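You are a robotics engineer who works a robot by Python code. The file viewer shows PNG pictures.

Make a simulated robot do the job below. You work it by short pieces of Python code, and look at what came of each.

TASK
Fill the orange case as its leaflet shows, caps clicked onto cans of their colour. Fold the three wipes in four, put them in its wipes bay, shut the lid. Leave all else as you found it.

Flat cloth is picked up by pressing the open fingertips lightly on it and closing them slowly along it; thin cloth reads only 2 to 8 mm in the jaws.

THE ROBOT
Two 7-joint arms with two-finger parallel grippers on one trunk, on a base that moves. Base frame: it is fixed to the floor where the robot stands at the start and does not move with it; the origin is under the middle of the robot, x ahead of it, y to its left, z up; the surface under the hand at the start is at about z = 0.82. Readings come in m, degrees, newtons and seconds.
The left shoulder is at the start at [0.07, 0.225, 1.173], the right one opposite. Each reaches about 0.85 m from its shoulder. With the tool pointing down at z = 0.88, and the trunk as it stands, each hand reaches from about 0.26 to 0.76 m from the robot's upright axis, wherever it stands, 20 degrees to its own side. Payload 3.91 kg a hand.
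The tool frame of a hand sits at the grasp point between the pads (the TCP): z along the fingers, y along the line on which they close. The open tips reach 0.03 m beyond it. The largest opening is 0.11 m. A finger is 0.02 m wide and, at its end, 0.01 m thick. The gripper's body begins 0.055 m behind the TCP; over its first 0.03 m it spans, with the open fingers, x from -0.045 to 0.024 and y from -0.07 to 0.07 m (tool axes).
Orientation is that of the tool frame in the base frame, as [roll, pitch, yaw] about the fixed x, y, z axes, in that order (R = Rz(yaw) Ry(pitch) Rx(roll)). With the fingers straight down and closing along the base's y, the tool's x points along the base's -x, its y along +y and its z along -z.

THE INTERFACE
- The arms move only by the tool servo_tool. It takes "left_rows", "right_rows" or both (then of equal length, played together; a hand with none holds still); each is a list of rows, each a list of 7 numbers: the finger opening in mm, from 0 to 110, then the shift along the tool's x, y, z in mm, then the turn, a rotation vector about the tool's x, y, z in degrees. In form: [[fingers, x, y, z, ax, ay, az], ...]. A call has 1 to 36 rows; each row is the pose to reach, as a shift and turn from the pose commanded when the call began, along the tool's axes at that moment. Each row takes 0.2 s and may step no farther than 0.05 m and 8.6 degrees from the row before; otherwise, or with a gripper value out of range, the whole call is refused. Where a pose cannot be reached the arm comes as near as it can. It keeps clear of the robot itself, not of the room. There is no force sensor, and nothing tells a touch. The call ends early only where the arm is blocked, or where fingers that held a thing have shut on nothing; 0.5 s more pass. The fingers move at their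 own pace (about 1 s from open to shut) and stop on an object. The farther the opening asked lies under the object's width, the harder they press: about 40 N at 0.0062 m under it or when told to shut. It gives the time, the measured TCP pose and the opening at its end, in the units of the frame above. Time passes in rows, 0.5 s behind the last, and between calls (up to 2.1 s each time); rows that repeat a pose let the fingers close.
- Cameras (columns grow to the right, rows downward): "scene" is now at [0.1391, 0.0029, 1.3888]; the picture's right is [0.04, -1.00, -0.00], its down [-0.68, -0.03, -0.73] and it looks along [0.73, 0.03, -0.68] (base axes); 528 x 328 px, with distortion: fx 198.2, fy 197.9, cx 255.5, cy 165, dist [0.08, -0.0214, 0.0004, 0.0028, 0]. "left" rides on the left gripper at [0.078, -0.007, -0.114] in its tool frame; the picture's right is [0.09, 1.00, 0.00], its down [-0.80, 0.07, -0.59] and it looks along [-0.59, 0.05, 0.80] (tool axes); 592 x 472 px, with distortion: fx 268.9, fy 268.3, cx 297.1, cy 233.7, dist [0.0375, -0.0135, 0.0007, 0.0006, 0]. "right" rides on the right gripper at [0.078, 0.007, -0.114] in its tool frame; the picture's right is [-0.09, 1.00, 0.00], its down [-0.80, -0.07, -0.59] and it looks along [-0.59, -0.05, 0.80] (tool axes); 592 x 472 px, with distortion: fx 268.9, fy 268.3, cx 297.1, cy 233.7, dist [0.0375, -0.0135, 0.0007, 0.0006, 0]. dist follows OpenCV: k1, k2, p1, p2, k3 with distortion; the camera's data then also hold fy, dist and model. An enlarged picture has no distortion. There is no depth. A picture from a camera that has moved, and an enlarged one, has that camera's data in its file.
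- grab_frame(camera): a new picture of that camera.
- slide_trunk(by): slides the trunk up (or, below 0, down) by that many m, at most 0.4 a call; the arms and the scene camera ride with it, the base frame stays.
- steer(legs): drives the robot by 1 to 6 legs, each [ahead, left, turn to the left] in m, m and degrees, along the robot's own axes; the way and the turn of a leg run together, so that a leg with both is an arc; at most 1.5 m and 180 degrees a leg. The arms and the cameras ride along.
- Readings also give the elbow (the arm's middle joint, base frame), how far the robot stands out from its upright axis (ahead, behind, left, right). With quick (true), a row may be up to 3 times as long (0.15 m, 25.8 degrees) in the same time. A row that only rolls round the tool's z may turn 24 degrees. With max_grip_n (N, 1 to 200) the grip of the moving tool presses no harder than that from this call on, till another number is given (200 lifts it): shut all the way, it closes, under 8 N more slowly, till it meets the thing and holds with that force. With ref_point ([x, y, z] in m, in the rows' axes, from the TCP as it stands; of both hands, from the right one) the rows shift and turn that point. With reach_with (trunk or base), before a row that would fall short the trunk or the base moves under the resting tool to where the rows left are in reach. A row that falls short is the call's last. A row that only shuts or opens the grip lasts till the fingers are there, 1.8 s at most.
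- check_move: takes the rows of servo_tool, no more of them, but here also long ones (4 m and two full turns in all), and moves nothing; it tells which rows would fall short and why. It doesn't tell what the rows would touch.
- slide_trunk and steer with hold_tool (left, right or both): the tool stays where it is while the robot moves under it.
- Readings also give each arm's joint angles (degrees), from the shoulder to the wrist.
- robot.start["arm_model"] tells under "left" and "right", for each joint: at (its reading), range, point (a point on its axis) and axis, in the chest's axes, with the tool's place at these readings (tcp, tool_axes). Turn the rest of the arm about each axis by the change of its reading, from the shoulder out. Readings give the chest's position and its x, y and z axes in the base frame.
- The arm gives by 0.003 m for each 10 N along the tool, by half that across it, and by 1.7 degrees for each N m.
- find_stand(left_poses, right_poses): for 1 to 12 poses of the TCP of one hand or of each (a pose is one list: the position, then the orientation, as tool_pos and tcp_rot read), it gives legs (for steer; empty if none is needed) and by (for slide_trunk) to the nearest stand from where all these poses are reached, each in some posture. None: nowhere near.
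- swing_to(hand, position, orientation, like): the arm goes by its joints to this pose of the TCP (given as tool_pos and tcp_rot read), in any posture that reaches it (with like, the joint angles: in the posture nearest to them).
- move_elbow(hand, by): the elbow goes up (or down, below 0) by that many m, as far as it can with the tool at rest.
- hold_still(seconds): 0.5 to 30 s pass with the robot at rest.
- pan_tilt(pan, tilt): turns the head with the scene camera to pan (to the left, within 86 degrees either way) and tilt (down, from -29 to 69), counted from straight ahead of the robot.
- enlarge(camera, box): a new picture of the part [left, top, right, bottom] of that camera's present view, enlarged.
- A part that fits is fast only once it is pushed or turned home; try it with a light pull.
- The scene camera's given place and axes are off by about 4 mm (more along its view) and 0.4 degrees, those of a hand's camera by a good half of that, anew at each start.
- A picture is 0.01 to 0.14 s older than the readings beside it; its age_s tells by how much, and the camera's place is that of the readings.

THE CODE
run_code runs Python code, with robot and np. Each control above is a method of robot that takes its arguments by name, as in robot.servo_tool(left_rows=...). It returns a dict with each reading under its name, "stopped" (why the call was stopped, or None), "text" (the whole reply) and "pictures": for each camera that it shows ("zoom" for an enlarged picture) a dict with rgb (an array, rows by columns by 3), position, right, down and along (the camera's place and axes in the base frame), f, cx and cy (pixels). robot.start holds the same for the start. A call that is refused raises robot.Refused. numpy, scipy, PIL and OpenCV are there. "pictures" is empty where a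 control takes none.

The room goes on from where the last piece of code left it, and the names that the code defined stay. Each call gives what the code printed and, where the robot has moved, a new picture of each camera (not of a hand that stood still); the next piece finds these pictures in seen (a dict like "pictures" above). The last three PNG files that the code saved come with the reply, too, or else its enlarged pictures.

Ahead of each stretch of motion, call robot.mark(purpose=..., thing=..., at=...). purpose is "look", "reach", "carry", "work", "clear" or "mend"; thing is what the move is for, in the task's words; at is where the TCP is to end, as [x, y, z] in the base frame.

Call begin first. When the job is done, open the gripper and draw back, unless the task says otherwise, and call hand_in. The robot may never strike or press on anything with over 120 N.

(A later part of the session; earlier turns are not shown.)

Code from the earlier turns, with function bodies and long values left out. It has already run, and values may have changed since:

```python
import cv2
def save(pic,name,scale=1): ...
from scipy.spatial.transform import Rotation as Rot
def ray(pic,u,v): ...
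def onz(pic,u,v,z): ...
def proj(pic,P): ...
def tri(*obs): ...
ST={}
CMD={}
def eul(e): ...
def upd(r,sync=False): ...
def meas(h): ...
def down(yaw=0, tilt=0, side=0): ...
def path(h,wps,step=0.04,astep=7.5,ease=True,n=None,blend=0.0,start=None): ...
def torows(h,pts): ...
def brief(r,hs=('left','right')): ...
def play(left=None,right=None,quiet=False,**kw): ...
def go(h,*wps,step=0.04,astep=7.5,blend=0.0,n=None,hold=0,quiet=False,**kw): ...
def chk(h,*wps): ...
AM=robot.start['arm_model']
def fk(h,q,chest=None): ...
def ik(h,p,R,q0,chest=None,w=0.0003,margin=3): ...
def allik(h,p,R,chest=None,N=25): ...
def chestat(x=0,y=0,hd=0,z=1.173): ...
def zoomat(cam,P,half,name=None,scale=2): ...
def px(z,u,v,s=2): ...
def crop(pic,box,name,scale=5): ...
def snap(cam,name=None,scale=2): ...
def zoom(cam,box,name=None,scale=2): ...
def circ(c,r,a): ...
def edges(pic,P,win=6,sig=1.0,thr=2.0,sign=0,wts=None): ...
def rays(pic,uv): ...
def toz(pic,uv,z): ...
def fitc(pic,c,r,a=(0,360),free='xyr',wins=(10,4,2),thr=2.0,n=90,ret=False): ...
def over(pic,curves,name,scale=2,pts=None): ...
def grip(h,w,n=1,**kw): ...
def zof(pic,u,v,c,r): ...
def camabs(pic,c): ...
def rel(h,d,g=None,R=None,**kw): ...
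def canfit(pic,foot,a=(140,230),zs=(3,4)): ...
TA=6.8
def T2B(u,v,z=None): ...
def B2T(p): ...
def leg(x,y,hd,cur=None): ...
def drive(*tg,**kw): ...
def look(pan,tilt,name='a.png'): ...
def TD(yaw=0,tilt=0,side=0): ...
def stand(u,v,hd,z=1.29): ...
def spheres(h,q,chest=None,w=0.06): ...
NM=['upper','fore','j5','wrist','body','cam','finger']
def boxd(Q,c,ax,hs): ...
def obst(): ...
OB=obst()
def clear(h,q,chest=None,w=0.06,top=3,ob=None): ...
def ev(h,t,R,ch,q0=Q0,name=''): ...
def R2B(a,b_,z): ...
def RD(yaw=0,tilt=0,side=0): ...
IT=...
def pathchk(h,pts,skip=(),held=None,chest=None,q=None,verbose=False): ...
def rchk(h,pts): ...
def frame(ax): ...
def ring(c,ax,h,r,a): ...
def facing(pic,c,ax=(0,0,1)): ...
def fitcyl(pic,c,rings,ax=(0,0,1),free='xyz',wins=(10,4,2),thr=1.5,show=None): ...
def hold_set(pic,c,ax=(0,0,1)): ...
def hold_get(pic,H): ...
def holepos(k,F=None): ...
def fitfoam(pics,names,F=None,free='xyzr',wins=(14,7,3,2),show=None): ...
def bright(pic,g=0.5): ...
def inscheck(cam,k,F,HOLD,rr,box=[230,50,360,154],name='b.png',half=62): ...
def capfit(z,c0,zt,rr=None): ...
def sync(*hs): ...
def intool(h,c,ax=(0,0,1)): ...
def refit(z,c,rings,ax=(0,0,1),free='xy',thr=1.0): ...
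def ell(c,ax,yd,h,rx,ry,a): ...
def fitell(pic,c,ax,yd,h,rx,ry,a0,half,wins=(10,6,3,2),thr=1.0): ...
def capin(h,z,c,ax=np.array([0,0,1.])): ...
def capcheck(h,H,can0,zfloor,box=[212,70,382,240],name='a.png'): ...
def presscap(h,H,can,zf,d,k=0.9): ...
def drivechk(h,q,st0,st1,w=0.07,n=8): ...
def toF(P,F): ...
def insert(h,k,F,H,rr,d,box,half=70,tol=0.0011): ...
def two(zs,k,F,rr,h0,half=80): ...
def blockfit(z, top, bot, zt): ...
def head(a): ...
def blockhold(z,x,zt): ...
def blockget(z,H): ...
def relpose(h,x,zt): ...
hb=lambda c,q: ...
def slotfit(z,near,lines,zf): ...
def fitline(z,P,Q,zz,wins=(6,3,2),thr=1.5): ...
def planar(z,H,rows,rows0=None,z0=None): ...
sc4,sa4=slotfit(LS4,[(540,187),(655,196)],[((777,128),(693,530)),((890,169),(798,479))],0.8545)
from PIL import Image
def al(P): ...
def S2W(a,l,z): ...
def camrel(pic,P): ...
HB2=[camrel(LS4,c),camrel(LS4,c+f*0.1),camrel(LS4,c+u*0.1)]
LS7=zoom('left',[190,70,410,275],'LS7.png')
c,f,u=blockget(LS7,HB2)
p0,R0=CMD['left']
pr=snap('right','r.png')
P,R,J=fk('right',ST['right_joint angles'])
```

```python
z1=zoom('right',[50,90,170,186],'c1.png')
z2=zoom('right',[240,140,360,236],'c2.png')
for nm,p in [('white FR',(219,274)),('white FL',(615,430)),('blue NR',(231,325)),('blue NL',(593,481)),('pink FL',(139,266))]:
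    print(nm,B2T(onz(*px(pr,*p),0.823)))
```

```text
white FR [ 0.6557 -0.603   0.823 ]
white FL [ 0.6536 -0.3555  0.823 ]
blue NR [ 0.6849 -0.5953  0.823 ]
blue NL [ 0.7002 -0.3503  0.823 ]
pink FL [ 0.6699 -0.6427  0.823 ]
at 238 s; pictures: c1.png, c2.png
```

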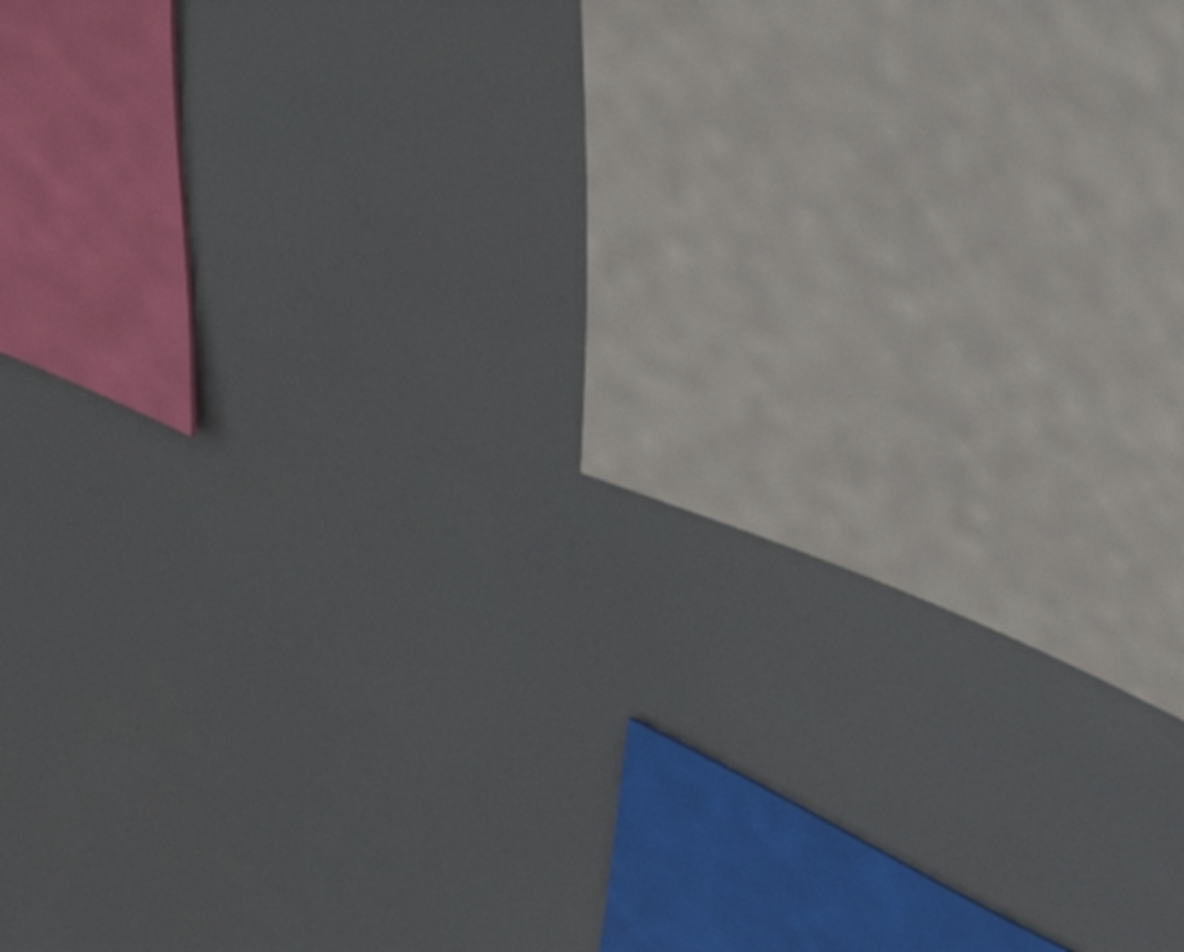

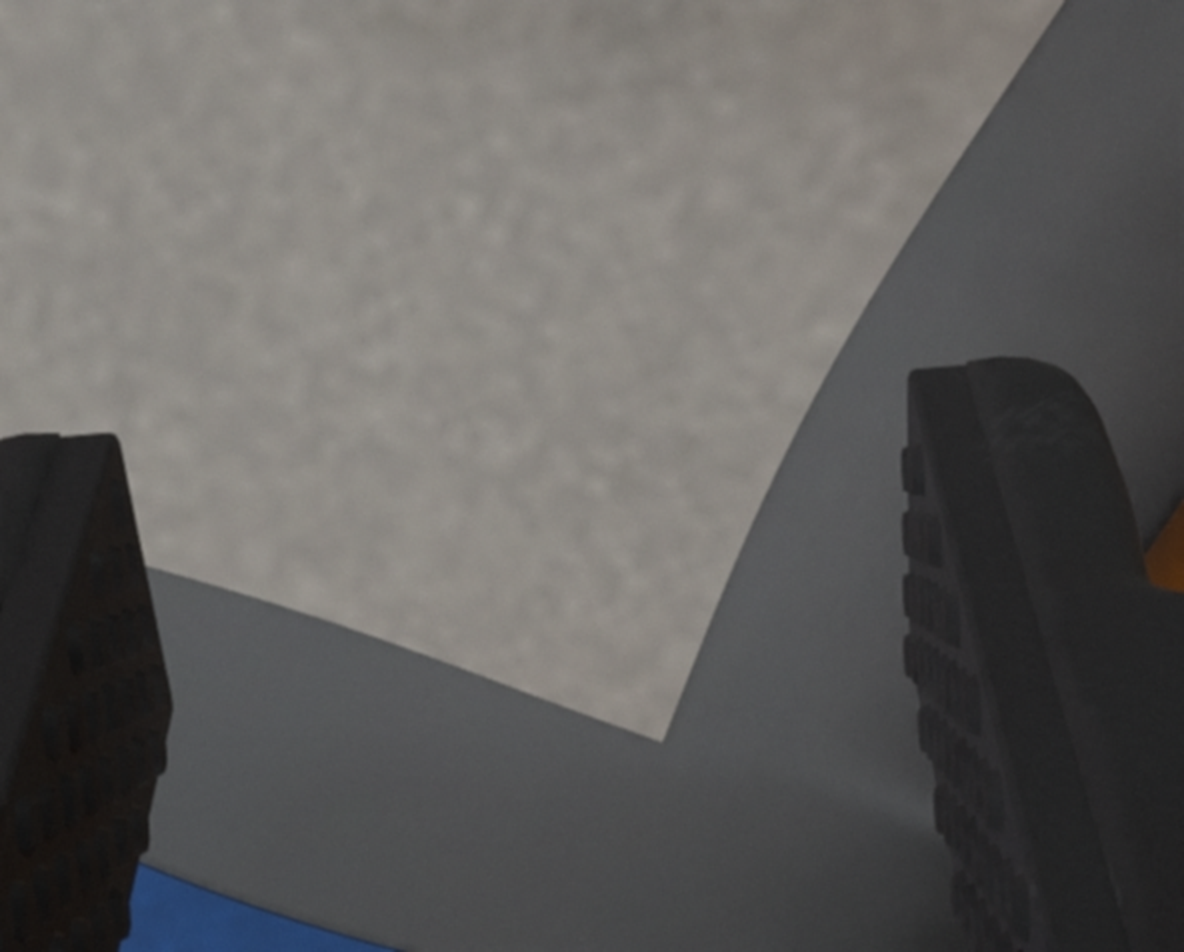

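```python
IT['blockL']=(0.4555,0.05,0.02,0.881)
def RL(h,lean=0,splay=0,yaw=0):
    # fingers close along u; lean>0: hand leans toward the robot (fingertips point to +u); splay>0: hand leans outward
    base=down(-90 if h=='left' else 90,splay)
    return Rot.from_euler('z',TA+yaw,degrees=True)*Rot.from_euler('y',-lean,degrees=True)*base
print(RL('left',30).apply([0,0,1]),RL('left',0,10).apply([0,0,1]),RL('left').apply([1,0,0]))
for st in [(0.03,-0.60,0,1.333),(0.06,-0.58,0,1.333),(0.10,-0.58,0,1.333)]:
    ch=stand(*st);print('stand',st)
    for h,vw,vp in [('left',-0.39,-0.67),('right',-0.56,-0.84)]:
        q=np.array(ST[h+'_joint angles'])
        for nm,t,R in [('w pinch',(0.528,vw,0.851),RL(h)),('w top',(0.58,vw,0.98),RL(h,10)),('w end',(0.42,vw,0.855),RL(h,35)),('p pinch',(0.54,vp,0.851),RL(h)),('p end',(0.42,vp,0.855),RL(h,35))]:
            q=ev(h,t,R,ch,q,h[0]+' '+nm)
    q=np.array(ST['left_joint angles'])
    for nm,t,R in [('w2 0',(0.49,-0.475,0.851),TD(0)),('w2 180',(0.49,-0.475,0.851),TD(-179)),('p2 180',(0.49,-0.75,0.851),TD(-179)),('bay top',(0.6,-0.205,0.97),RL('left',15)),('bay end',(0.47,-0.205,0.865),RL('left',30))]:
        q=ev('left',t,R,ch,q,nm)
```

```text
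[ 0.4965  0.0592 -0.866 ] [ 0.0206 -0.1724 -0.9848] [-0.1184  0.993  -0.    ]
stand (0.03, -0.6, 0, 1.333)
l w pinch [  79.   32. -118.   76.  -56.   -1.   46.] OK  [(0.093, 'lidR', 'body'), (0.126, 'lidtop', 'j5')]
l w top  [  93.   38. -113.   87.  -63.   -4.   49.] OK  [(0.082, 'lidR', 'body'), (0.088, 'lidtop', 'body')]
l w end  [  81.   49. -144.  116.   -0.  -53.   33.] OK  [(0.198, 'lidR', 'finger'), (0.282, 'lidback', 'finger')]
l p pinch [  76.  -19. -129.   38.  -57.   18.   66.] OK  [(0.28, 'lidR', 'cam'), (0.311, 'lidtop', 'cam')]
l p end  [  80.  -17. -134.   86.  -60.  -40.  109.] OK  [(0.346, 'lidtop', 'upper'), (0.347, 'lidR', 'upper')]
r w pinch [  81.  -11. -130.   53.  -53.   14.   72.] OK  [(0.22, 'lidR', 'body'), (0.247, 'lidtop', 'j5')]
r w top  [  97.   -6. -124.   66.  -58.   10.   75.] OK  [(0.215, 'lidR', 'body'), (0.218, 'lidtop', 'body')]
r w end  [  82.  -13. -135.   91.  -58.  -42.  109.] OK  [(0.306, 'lidR', 'finger'), (0.361, 'lidtop', 'body')]
r p pinch [  92.   25. -144.   77.  -38.   13.   57.] OK  [(0.456, 'wall', 'body'), (0.489, 'lidR', 'body')]
r p end  [  80.   56. -144.  116.    5.  -49.   24.] OK  [(0.541, 'lidR', 'body'), (0.571, 'lidtop', 'body')]
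w2 0     [  69.   28. -101.   80.  -66.  -15.  141.] OK  [(0.166, 'lidR', 'body'), (0.187, 'lidtop', 'j5')]
w2 180   [  94.   12. -144.   86.  -37.    7.  -14.] OK  [(0.164, 'lidR', 'cam'), (0.207, 'lidtop', 'cam')]
p2 180   [ 36. -20. -40.  41. -46. -76. -91.] short 0.003 1.1 [(0.359, 'lidR', 'j5'), (0.364, 'lidtop', 'j5')]
bay top  [ 25.   4.  30.  82. -35. -93. -85.] OK  [(0.046, 'lidtop', 'body'), (0.069, 'lidR', 'body')]
bay end  [ -4.  -8.  43. 100. -41. -64. -92.] OK  [(0.161, 'lidR', 'finger'), (0.221, 'lidback', 'finger')]
stand (0.06, -0.58, 0, 1.333)
l w pinch [  79.   33. -117.   83.  -56.   -6.   51.] OK  [(0.093, 'lidR', 'body'), (0.121, 'lidtop', 'j5')]
l w top  [  93.   39. -111.   94.  -64.   -7.   54.] OK  [(0.082, 'lidR', 'body'), (0.088, 'lidtop', 'body')]
l w end  [  78.   47. -144.  119.    4.  -59.   30.] OK  [(0.198, 'lidR', 'finger'), (0.282, 'lidback', 'finger')]
l p pinch [  72.  -17. -116.   41.  -64.    4.   63.] OK  [(0.28, 'lidR', 'cam'), (0.308, 'lidtop', 'fore')]
l p end  [  71.  -16. -125.   84.  -68.  -49.  106.] OK  [(0.303, 'lidR', 'upper'), (0.303, 'lidtop', 'upper')]
r w pinch [  80.   -3. -124.   65.  -56.    5.   72.] OK  [(0.22, 'lidR', 'body'), (0.245, 'lidtop', 'j5')]
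r w top  [  96.    2. -117.   77.  -62.    2.   76.] OK  [(0.215, 'lidR', 'body'), (0.218, 'lidtop', 'body')]
r w end  [  77.   -7. -131.   97.  -64.  -51.  110.] OK  [(0.306, 'lidR', 'finger'), (0.361, 'lidtop', 'body')]
r p pinch [  92.   33. -140.   84.  -41.    7.   53.] OK  [(0.456, 'wall', 'body'), (0.489, 'lidR', 'body')]
r p end  [  76.   64. -144.  119.   14.  -48.   11.] OK  [(0.541, 'lidR', 'body'), (0.571, 'lidtop', 'body')]
w2 0     [  68.   27. -101.   86.  -67.  -18.  147.] OK  [(0.166, 'lidR', 'body'), (0.183, 'lidtop', 'j5')]
w2 180   [  95.   10. -144.   91.  -37.    4.   -8.] OK  [(0.164, 'lidR', 'cam'), (0.207, 'lidtop', 'cam')]
p2 180   [ 30. -20. -43.  48. -42. -79. -91.] short 0.005 2.0 [(0.355, 'lidR', 'fore'), (0.36, 'lidtop', 'fore')]
bay top  [ 20.  -1.  30.  91. -29. -96. -91.] OK  [(0.046, 'lidtop', 'body'), (0.069, 'lidR', 'body')]
bay end  [ -7. -15.  45. 106. -40. -64. -98.] OK  [(0.161, 'lidR', 'finger'), (0.221, 'lidback', 'finger')]
stand (0.1, -0.58, 0, 1.333)
l w pinch [  78.   38. -117.   92.  -56.  -11.   54.] OK  [(0.093, 'lidR', 'body'), (0.115, 'lidtop', 'j5')]
l w top  [  92.   44. -111.  104.  -66.  -11.   58.] OK  [(0.082, 'lidR', 'body'), (0.088, 'lidtop', 'body')]
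l w end  [  69.   51. -144.  122.   25.  -62.    9.] OK  [(0.198, 'lidR', 'finger'), (0.282, 'lidback', 'finger')]
l p pinch [  69.  -10. -107.   53.  -68.   -9.   65.] OK  [(0.253, 'lidtop', 'upper'), (0.254, 'lidR', 'upper')]
l p end  [  63.  -14. -120.   86.  -77.  -58.  110.] OK  [(0.265, 'lidR', 'upper'), (0.265, 'lidtop', 'upper')]
r w pinch [  79.    1. -120.   74.  -58.   -2.   76.] OK  [(0.22, 'lidR', 'body'), (0.244, 'lidtop', 'j5')]
r w top  [  94.    6. -113.   86.  -66.   -4.   81.] OK  [(0.215, 'lidR', 'body'), (0.218, 'lidtop', 'body')]
r w end  [  73.  -10. -130.   99.  -73.  -55.  119.] OK  [(0.306, 'lidR', 'finger'), (0.361, 'lidtop', 'body')]
r p pinch [  92.   39. -139.   92.  -42.   -0.   53.] OK  [(0.456, 'wall', 'body'), (0.489, 'lidR', 'body')]
r p end  [  68.   67. -144.  122.   27.  -48.   -2.] OK  [(0.541, 'lidR', 'body'), (0.571, 'lidtop', 'body')]
w2 0     [  67.   30. -103.   94.  -67.  -22.  152.] OK  [(0.166, 'lidR', 'body'), (0.179, 'lidtop', 'j5')]
w2 180   [  95.   12. -144.   99.  -37.   -2.   -5.] OK  [(0.164, 'lidR', 'cam'), (0.204, 'lidtop', 'j5')]
p2 180   [ 25. -20. -44.  54. -44. -84. -88.] OK  [(0.347, 'lidR', 'fore'), (0.353, 'lidtop', 'fore')]
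bay top  [ 15.  -5.  34. 100. -31. -98. -93.] OK  [(0.046, 'lidtop', 'body'), (0.069, 'lidR', 'body')]
bay end  [-10. -20.  51. 111. -47. -63. -97.] OK  [(0.161, 'lidR', 'finger'), (0.221, 'lidback', 'finger')]
at 238 s; pictures: none, as the robot has not moved
```

```python
st0=(0.2025,-0.1894,10.9,1.337);st1=(0.08,-0.56,0,1.337)
for h in('left','right'): drivechk(h,ST[h+'_joint angles'],st0,st1)
robot.mark(purpose='reach',thing='white wipe',at=list(T2B(0.528,-0.475,0.851)))
drive((0.08,-0.56,0))
ps=look(0,56,'a.png')
for h in('left','right'): print(h,B2T(meas(h)[0]),ST[h+'_tcp_rot'])
```

```text
[(0.179, 'lidL', 'body'), (0.181, 'lidtop', 'body'), (0.192, 'lidtop', 'body'), (0.202, 'lidtop', 'body')] ends [ 0.3577 -0.362   1.0036]
[(0.139, 'lidR', 'body'), (0.14, 'lidtop', 'body'), (0.188, 'lidR', 'body'), (0.189, 'lidtop', 'body')] ends [ 0.3714 -0.8546  1.0221]
legs [[-0.1573, -0.3578, -10.9]] took 2.6 at [ 0.0794 -0.5599] 0.3 stopped None
left [ 0.3623 -0.3588  1.002 ] [179.9, 12.8, 85.4]
right [ 0.3786 -0.8513  1.0195] [180.0, 0.0, -153.9]
at 242 s; pictures: scene, right, left, a.png
```

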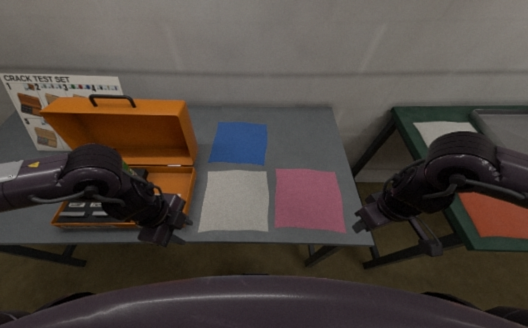

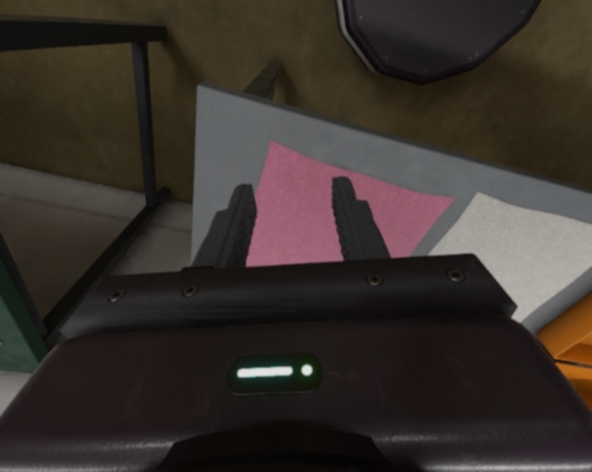

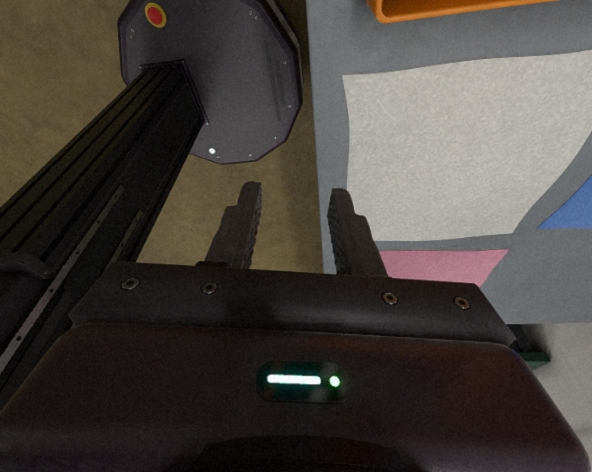

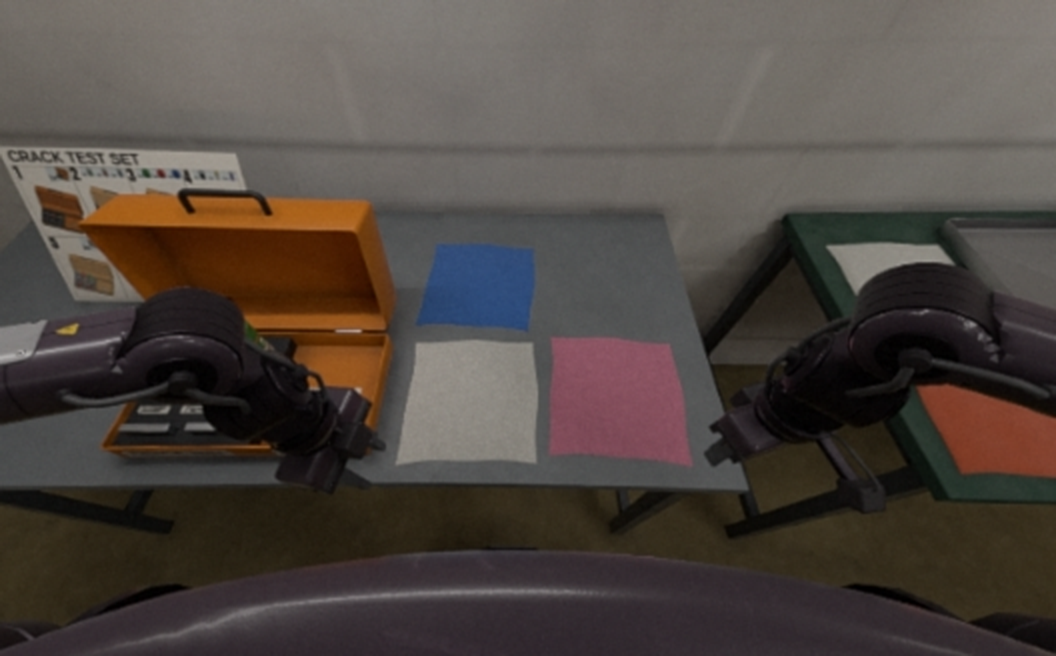

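```python
def topview(pic,ur,vr,z=0.823,res=0.0006,name=None,grid=0.05,marks=(),gain=1.0):
    us=np.arange(ur[1],ur[0],-res);vs=np.arange(vr[1],vr[0],-res)
    U,V=np.meshgrid(us,vs,indexing='ij');a=np.radians(TA)
    P=np.stack([U*np.cos(a)-V*np.sin(a),U*np.sin(a)+V*np.cos(a),np.full_like(U,z)],-1).reshape(-1,3)
    uv=proj(pic,P).reshape(len(us),len(vs),2).astype(np.float32)
    im=cv2.remap(pic['rgb'],uv[...,0],uv[...,1],cv2.INTER_LINEAR)
    if name:
        o=np.clip(im.astype(float)*gain,0,255).astype(np.uint8).copy()
        for u_ in np.arange(np.ceil(ur[0]/grid)*grid,ur[1],grid):
            y=int(round((ur[1]-u_)/res));cv2.line(o,(0,y),(14,y),(255,255,0),1);cv2.putText(o,f'{u_:.2f}',(16,y+4),0,0.4,(255,255,0),1)
            for v_ in np.arange(np.ceil(vr[0]/grid)*grid,vr[1],grid):
                x=int(round((vr[1]-v_)/res));cv2.drawMarker(o,(x,y),(255,255,0),cv2.MARKER_CROSS,5,1)
        for v_ in np.arange(np.ceil(vr[0]/grid)*grid,vr[1],grid):
            x=int(round((vr[1]-v_)/res));cv2.putText(o,f'{v_:.2f}',(x-18,12),0,0.4,(255,255,0),1)
        for (u_,v_) in marks: cv2.drawMarker(o,(int(round((vr[1]-v_)/res)),int(round((ur[1]-u_)/res))),(255,0,0),cv2.MARKER_TILTED_CROSS,12,1)
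        Image.fromarray(o).save(name)
    return im,us,vs
def cmask(im,col):
    f=cv2.GaussianBlur(im,(0,0),1.2).astype(float);r,g,b=f[...,0],f[...,1],f[...,2];s=r+g+b+1e-6
    if col=='pink': return (r-g)/s>0.075
    if col=='blue': return (b-r)/s>0.13
    if col=='white':
        return ((r-b)/s>0.003)&((r-b)/s<0.08)&(s>260)
def outline(pic,col,ur,vr,z=0.823):
    im,us,vs=topview(pic,ur,vr,z)
    m=cmask(im,col).astype(np.uint8);m=cv2.morphologyEx(m,cv2.MORPH_OPEN,np.ones((3,3),np.uint8));m=cv2.morphologyEx(m,cv2.MORPH_CLOSE,np.ones((7,7),np.uint8))
    cs,_=cv2.findContours(m,cv2.RETR_EXTERNAL,cv2.CHAIN_APPROX_NONE);c=max(cs,key=cv2.contourArea)[:,0]
    C=np.stack([us[c[:,1]],vs[c[:,0]]],1);ctr=C.mean(0)
    cor={k:C[np.argmax(C@np.array(d))] for k,d in dict(NL=(-1,1),NR=(-1,-1),FL=(1,1),FR=(1,-1)).items()}
    print(col,'area',round(cv2.contourArea(c)*0.0006**2,4),{k:np.round(v,4).tolist() for k,v in cor.items()})
    return C,cor
def span(C,v):
    s=C[np.abs(C[:,1]-v)<0.003];m=(s[:,0].max()+s[:,0].min())/2;return s[s[:,0]<m,0].mean(),s[s[:,0]>m,0].mean()
Z0=zoom('scene',[180,110,380,240],None)
topview(Z0,(0.35,1.0),(-0.95,-0.27),name='t.png',res=0.0007)
CW,corW=outline(Z0,'white',(0.38,0.68),(-0.615,-0.325))
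CP,corP=outline(Z0,'pink',(0.38,0.70),(-0.92,-0.60))
CB,corB=outline(Z0,'blue',(0.66,0.99),(-0.65,-0.32))
pl=snap('left',None) if False else robot.grab_frame(camera='left')['pictures']['left']
for nm,p in [('NL',(343,74)),('FR',(515,233)),('NR',(343,238))]: print('left cam',nm,B2T(onz(pl,*p,0.823)))
for v in(-0.39,-0.475,-0.56): print(v,span(CW,v),np.mean(span(CW,v)))
```

```text
white area 0.0637 {'NL': [0.3896, -0.3592], 'NR': [0.4016, -0.601], 'FL': [0.65, -0.3508], 'FR': [0.653, -0.5992]}
pink area 0.0611 {'NL': [0.4168, -0.6228], 'NR': [0.4036, -0.8676], 'FL': [0.6658, -0.6396], 'FR': [0.6496, -0.8838]}
blue area 0.0611 {'NL': [0.696, -0.3464], 'NR': [0.6816, -0.5912], 'FL': [0.9432, -0.3632], 'FR': [0.9282, -0.6068]}
left cam NL [ 0.4026 -0.3534  0.823 ]
left cam FR [ 0.6595 -0.5989  0.823 ]
left cam NR [ 0.4072 -0.5881  0.823 ]
-0.39 (np.float64(0.4027999999999793), np.float64(0.651979999999998)) 0.5273899999999887
-0.475 (np.float64(0.40519999999997947), np.float64(0.6601999999999986)) 0.5326999999999891
-0.56 (np.float64(0.4057399999999795), np.float64(0.652219999999998)) 0.5289799999999888
at 242 s; pictures: t.png
```

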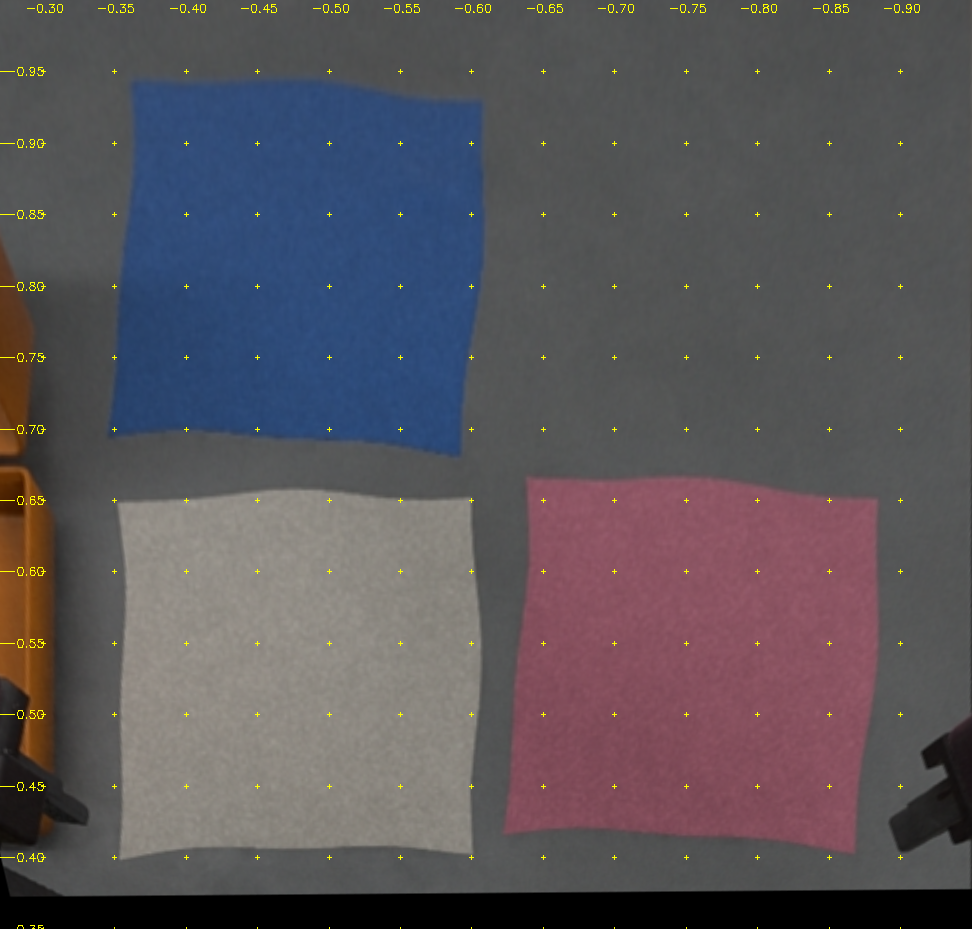

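```python
def both(wl,wr,step=0.04,astep=7.5,blend=0.0,n=None):
    a=path('left',wl,step=step,astep=astep,blend=blend,n=n);b=path('right',wr,step=step,astep=astep,blend=blend,n=n)
    m=max(len(a),len(b))
    return path('left',wl,step=step,astep=astep,blend=blend,n=m),path('right',wr,step=step,astep=astep,blend=blend,n=m)
def mutual(a,b):
    ql=np.array(ST['left_joint angles'],float);qr=np.array(ST['right_joint angles'],float);w=[]
    for i,(x,y) in enumerate(zip(a,b)):
        ql,_,_=ik('left',x[0],x[1],ql,w=0.0002,margin=1);qr,_,_=ik('right',y[0],y[1],qr,w=0.0002,margin=1)
        A=spheres('left',ql);B=spheres('right',qr)
        D=np.linalg.norm(A[:,None,:3]-B[None,:,:3],axis=2)-A[:,None,3]-B[None,:,3];k=np.unravel_index(D.argmin(),D.shape)
        w.append((round(float(D.min()),3),NM[int(A[k[0],4])],NM[int(B[k[1],4])],i))
    print('mutual',min(w))
def chk2(a,b):
    pathchk('left',a);pathchk('right',b);mutual(a,b)
    idx=np.unique(np.linspace(0,len(a)-1,min(36,len(a))).round().astype(int))
    print(robot.check_move(left_rows=torows('left',[a[i] for i in idx]),right_rows=torows('right',[b[i] for i in idx]))['text'])
sync('left','right')
um=0.531;vL=-0.39;vR=-0.57
a,b=both([(T2B(um-0.02,vL,0.93),RL('left'),44),(T2B(um,vL,0.88),None,44)],[(T2B(um-0.01,vR-0.03,0.93),RL('right'),44),(T2B(um,vR,0.88),None,44)],blend=0.6)
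chk2(a,b)
```

```text
n 12 short 0.0 q_end [  82.   33. -117.   91.  -59.   -7.   57.] [(0.094, 'lidR', 'body', 11), (0.12, 'lidtop', 'j5', 11), (0.172, 'lidback', 'body', 11), (0.199, 'greencan', 'cam', 11), (0.213, 'loupe', 'cam', 11)]
n 12 short 0.0 q_end [  82.    8. -117.   78.  -61.   -3.   72.] [(0.23, 'lidR', 'body', 11), (0.251, 'lidtop', 'j5', 11), (0.274, 'lidback', 'body', 11), (0.395, 'handle', 'j5', 11), (0.426, 'greencan', 'body', 11)]
mutual (0.064, 'j5', 'j5', 11)
every row is in reach
at 242 s; pictures: scene
```

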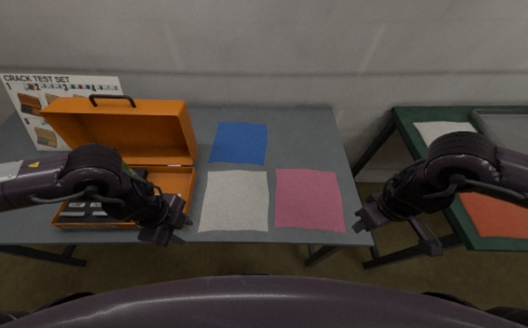

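```python
robot.mark(purpose='reach',thing='white wipe, both ends of its middle line',at=list(T2B(um,vL,0.852)))
play(left=a,right=b,max_grip_n=20)
for h in('left','right'):
    print(h,B2T(meas(h)[0]),meas(h)[0]-CMD[h][0])
    p=robot.grab_frame(camera=h)['pictures'][h]
    topview(p,(0.36,0.72),(-0.68,-0.28),name=h+'_t.png',res=0.0005,marks=[B2T(meas(h)[0])[:2]])
```

```text
t=244.5 stopped=None
  left: [0.5731, -0.3228, 0.8798] [179.9, 0.1, 96.6] w=0.0435 cmd=[ 0.5734 -0.3244  0.88  ] q=[81.8, 34.5, -115.9, 92.5, -59.5, -8.3, 56.8]
  right: [0.5947, -0.5021, 0.8797] [180.0, -0.2, -83.1] w=0.0453 cmd=[ 0.5948 -0.5031  0.88  ] q=[81.6, 8.2, -116.6, 79.9, -61.4, -3.8, 73.1]
left [ 0.5308 -0.3884  0.8798] [-0.0003  0.0016 -0.0002]
right [ 0.5311 -0.569   0.8797] [-0.0001  0.001  -0.0003]
at 244 s; pictures: scene, right, left, left_t.png, right_t.png
```

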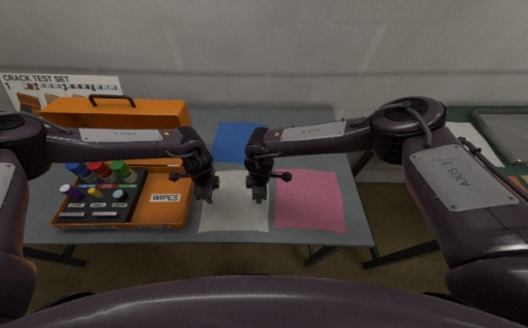

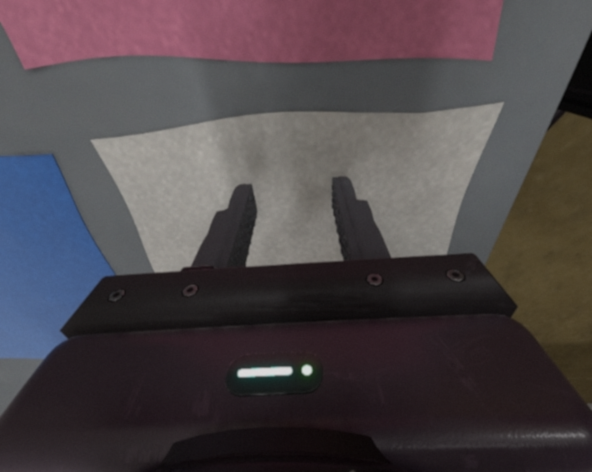

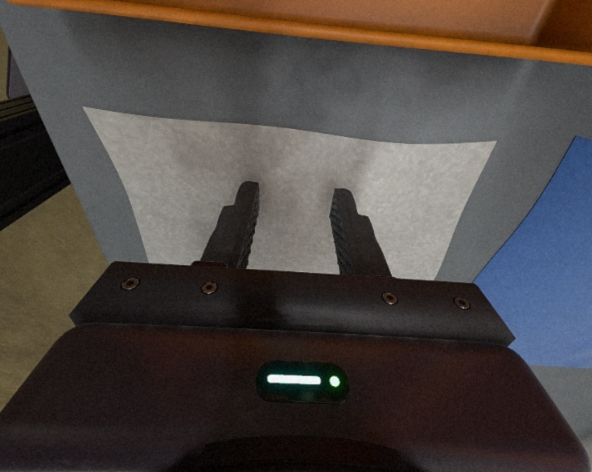

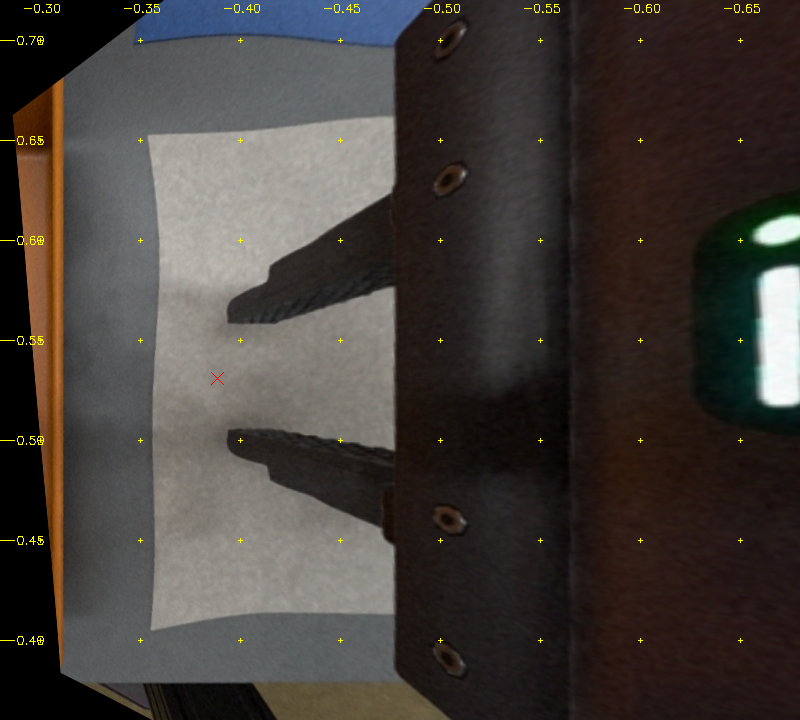

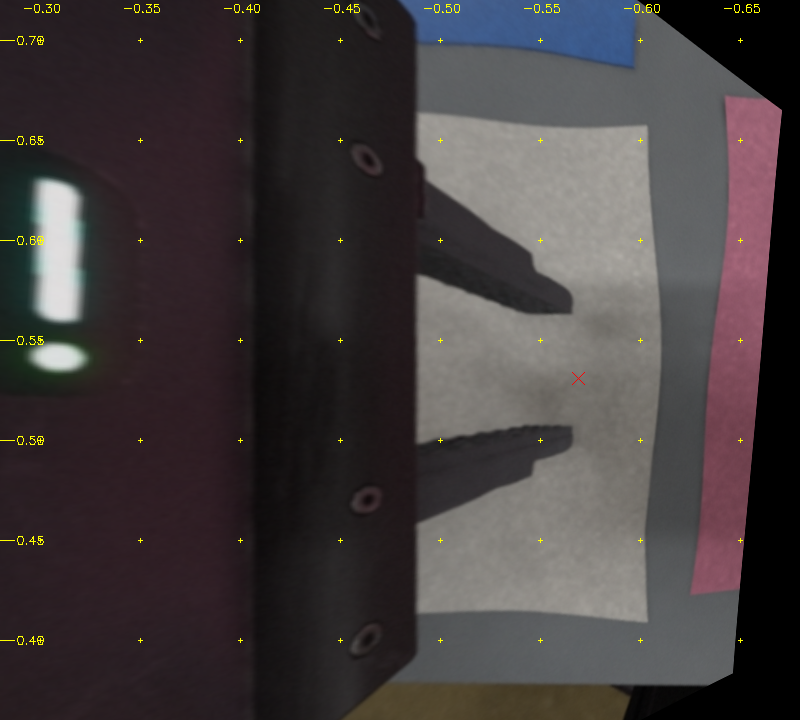

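```python
def lag():
    for h in('left','right'): print(h,'T',np.round(B2T(meas(h)[0]),4),'lag',np.round((meas(h)[0]-CMD[h][0])*1000,1),'w',ST[h+'_width'])
a,b=both([(T2B(um,vL,0.858),None,44),(T2B(um,vL,0.8515),None,44)],[(T2B(um,vR,0.858),None,44),(T2B(um,vR,0.8515),None,44)],n=4)
play(left=a,right=b,quiet=True);lag()
zoom('left',[200,120,400,280],'l.png');zoom('right',[200,120,400,280],'r.png');
```

```text
left T [ 0.5313 -0.3885  0.8516] lag [0.2 1.5 0.1] w 0.0435
right T [ 0.5312 -0.5686  0.8515] lag [0.  1.4 0. ] w 0.0453
at 246 s; pictures: scene, right, left, l.png, r.png
```

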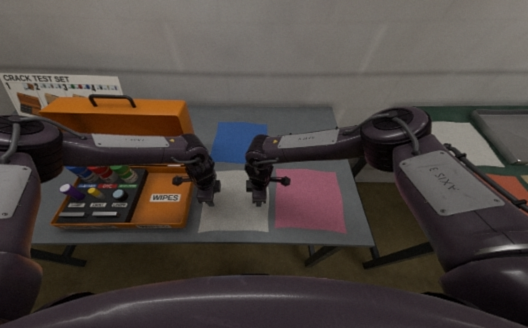

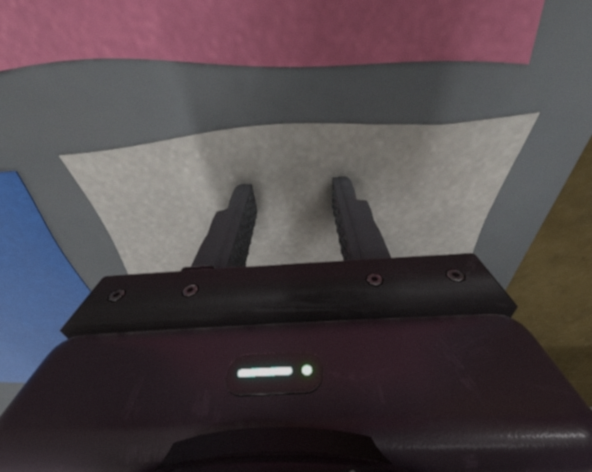

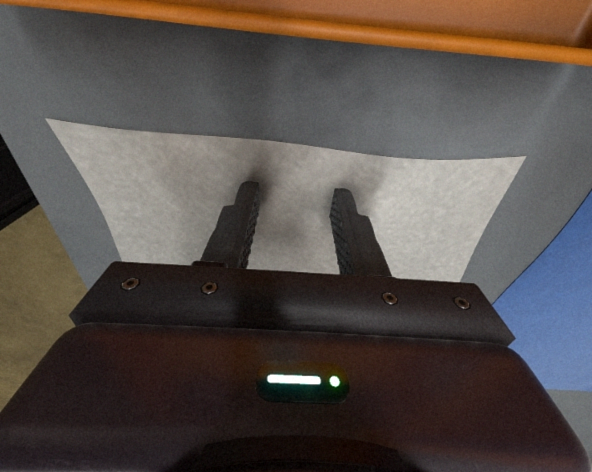

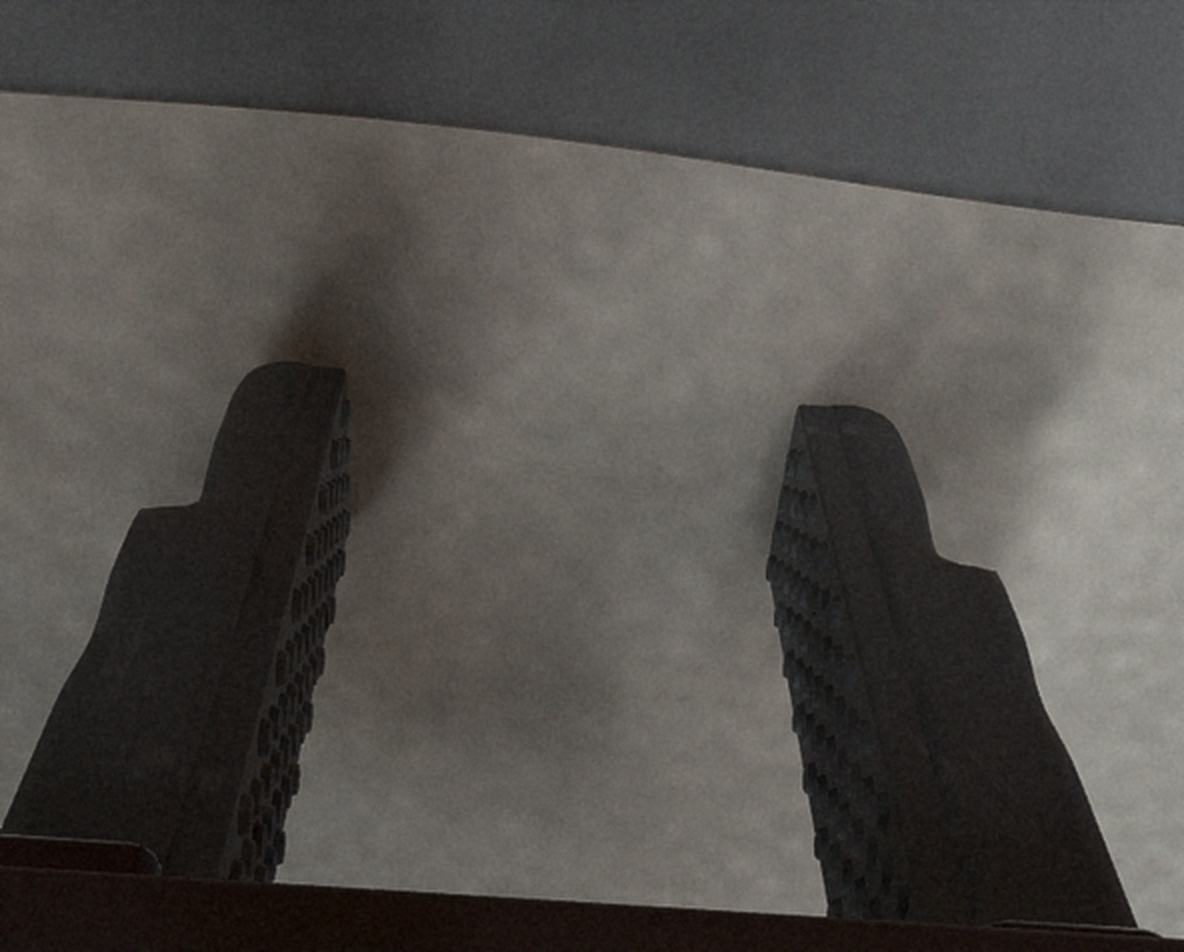

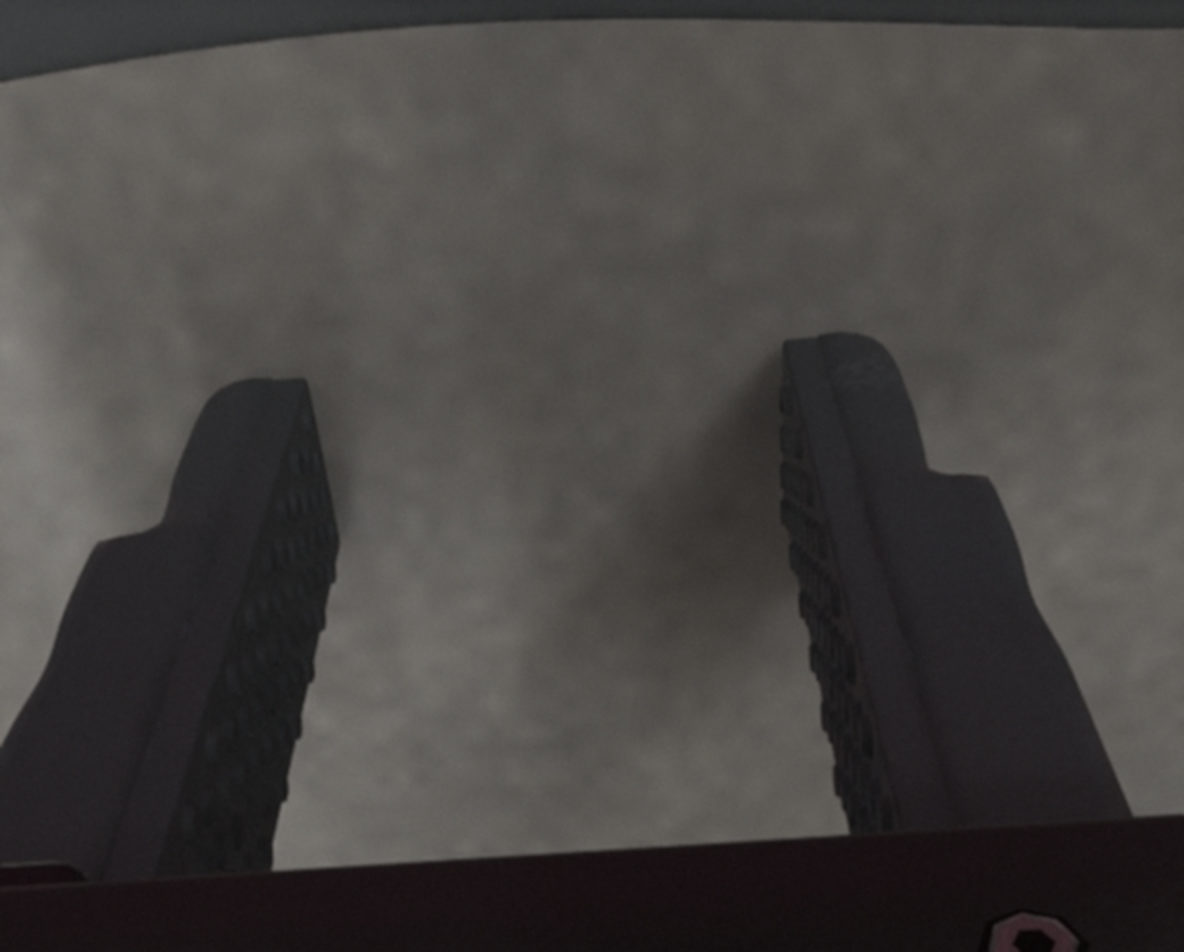

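```python
a,b=both([(T2B(um,vL,0.8493),None,44)],[(T2B(um,vR,0.8493),None,44)],n=1)
play(left=a,right=b,quiet=True);lag()
zoom('left',[200,120,400,280],'l.png');zoom('right',[200,120,400,280],'r.png');
```

```text
left T [ 0.5314 -0.3887  0.8515] lag [0.3 1.4 2.2] w 0.0435
right T [ 0.5315 -0.5686  0.851 ] lag [0.3 1.4 1.7] w 0.0444
at 247 s; pictures: scene, l.png, r.png
```

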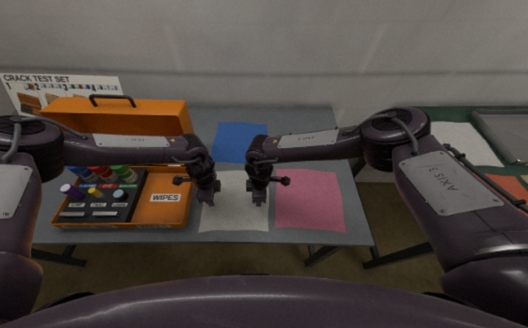

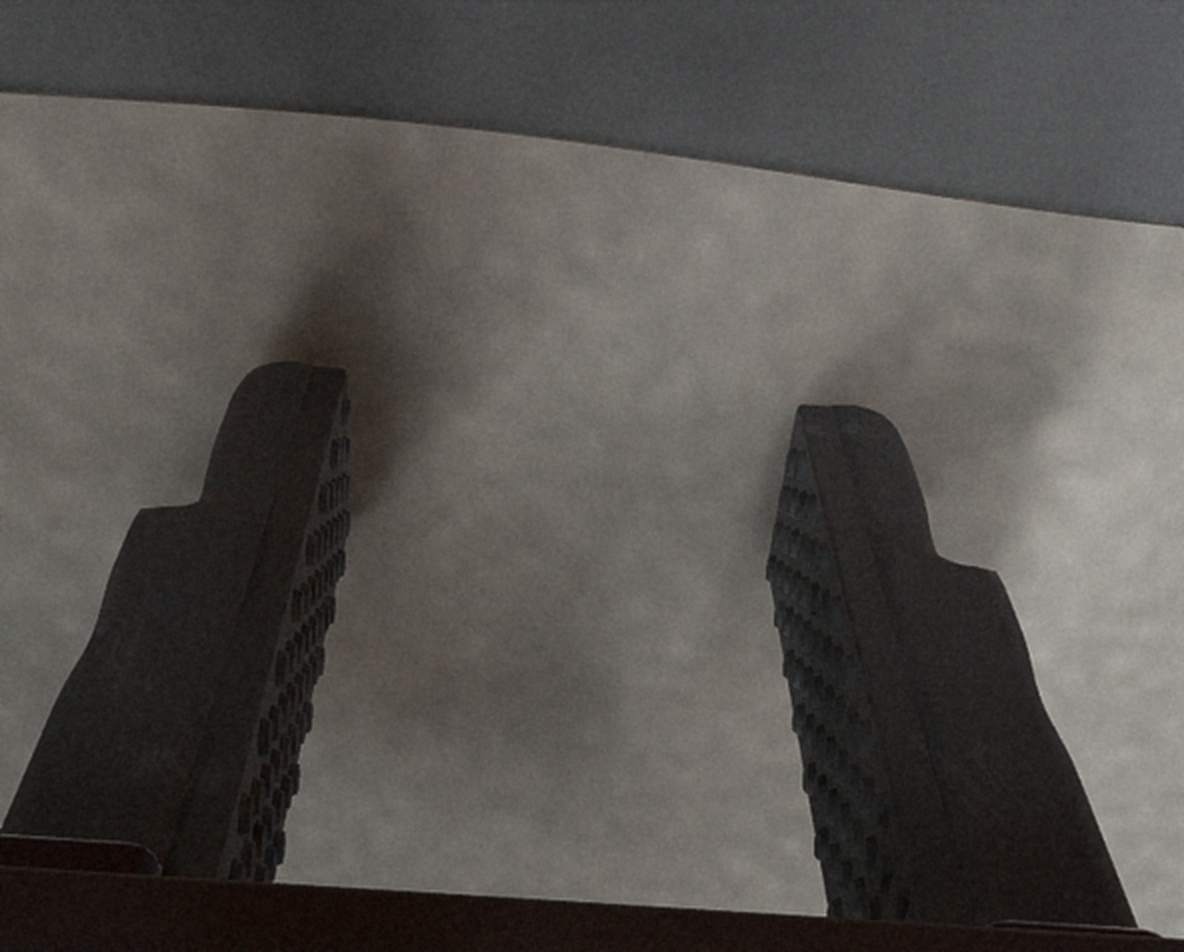

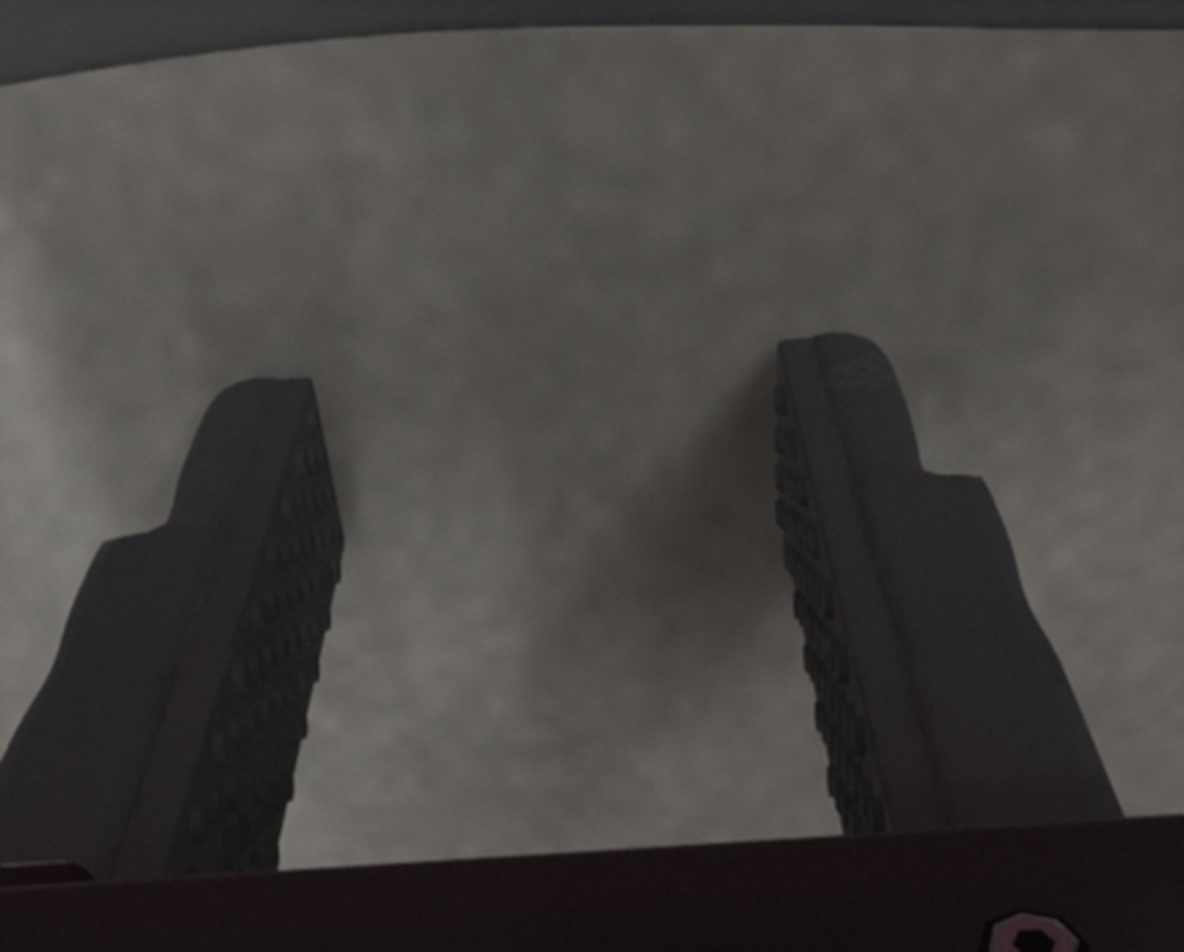

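```python
robot.mark(purpose='work',thing='pinch the white wipe along its middle line',at=list(CMD['left'][0]))
ws=[39,34,29,24,19,14,7,0,0]
t0=ST['time']
play(left=[(*CMD['left'],w) for w in ws],right=[(*CMD['right'],w) for w in ws],quiet=True,max_grip_n=20);lag();print(ST['time']-t0)
zoom('scene',[170,140,320,240],'s.png');
```

```text
left T [ 0.5319 -0.3892  0.8515] lag [0.8 0.9 2.2] w 0.0021
right T [ 0.5316 -0.5687  0.851 ] lag [0.4 1.3 1.7] w 0.0021
19.0
at 266 s; pictures: scene, right, left, s.png
```

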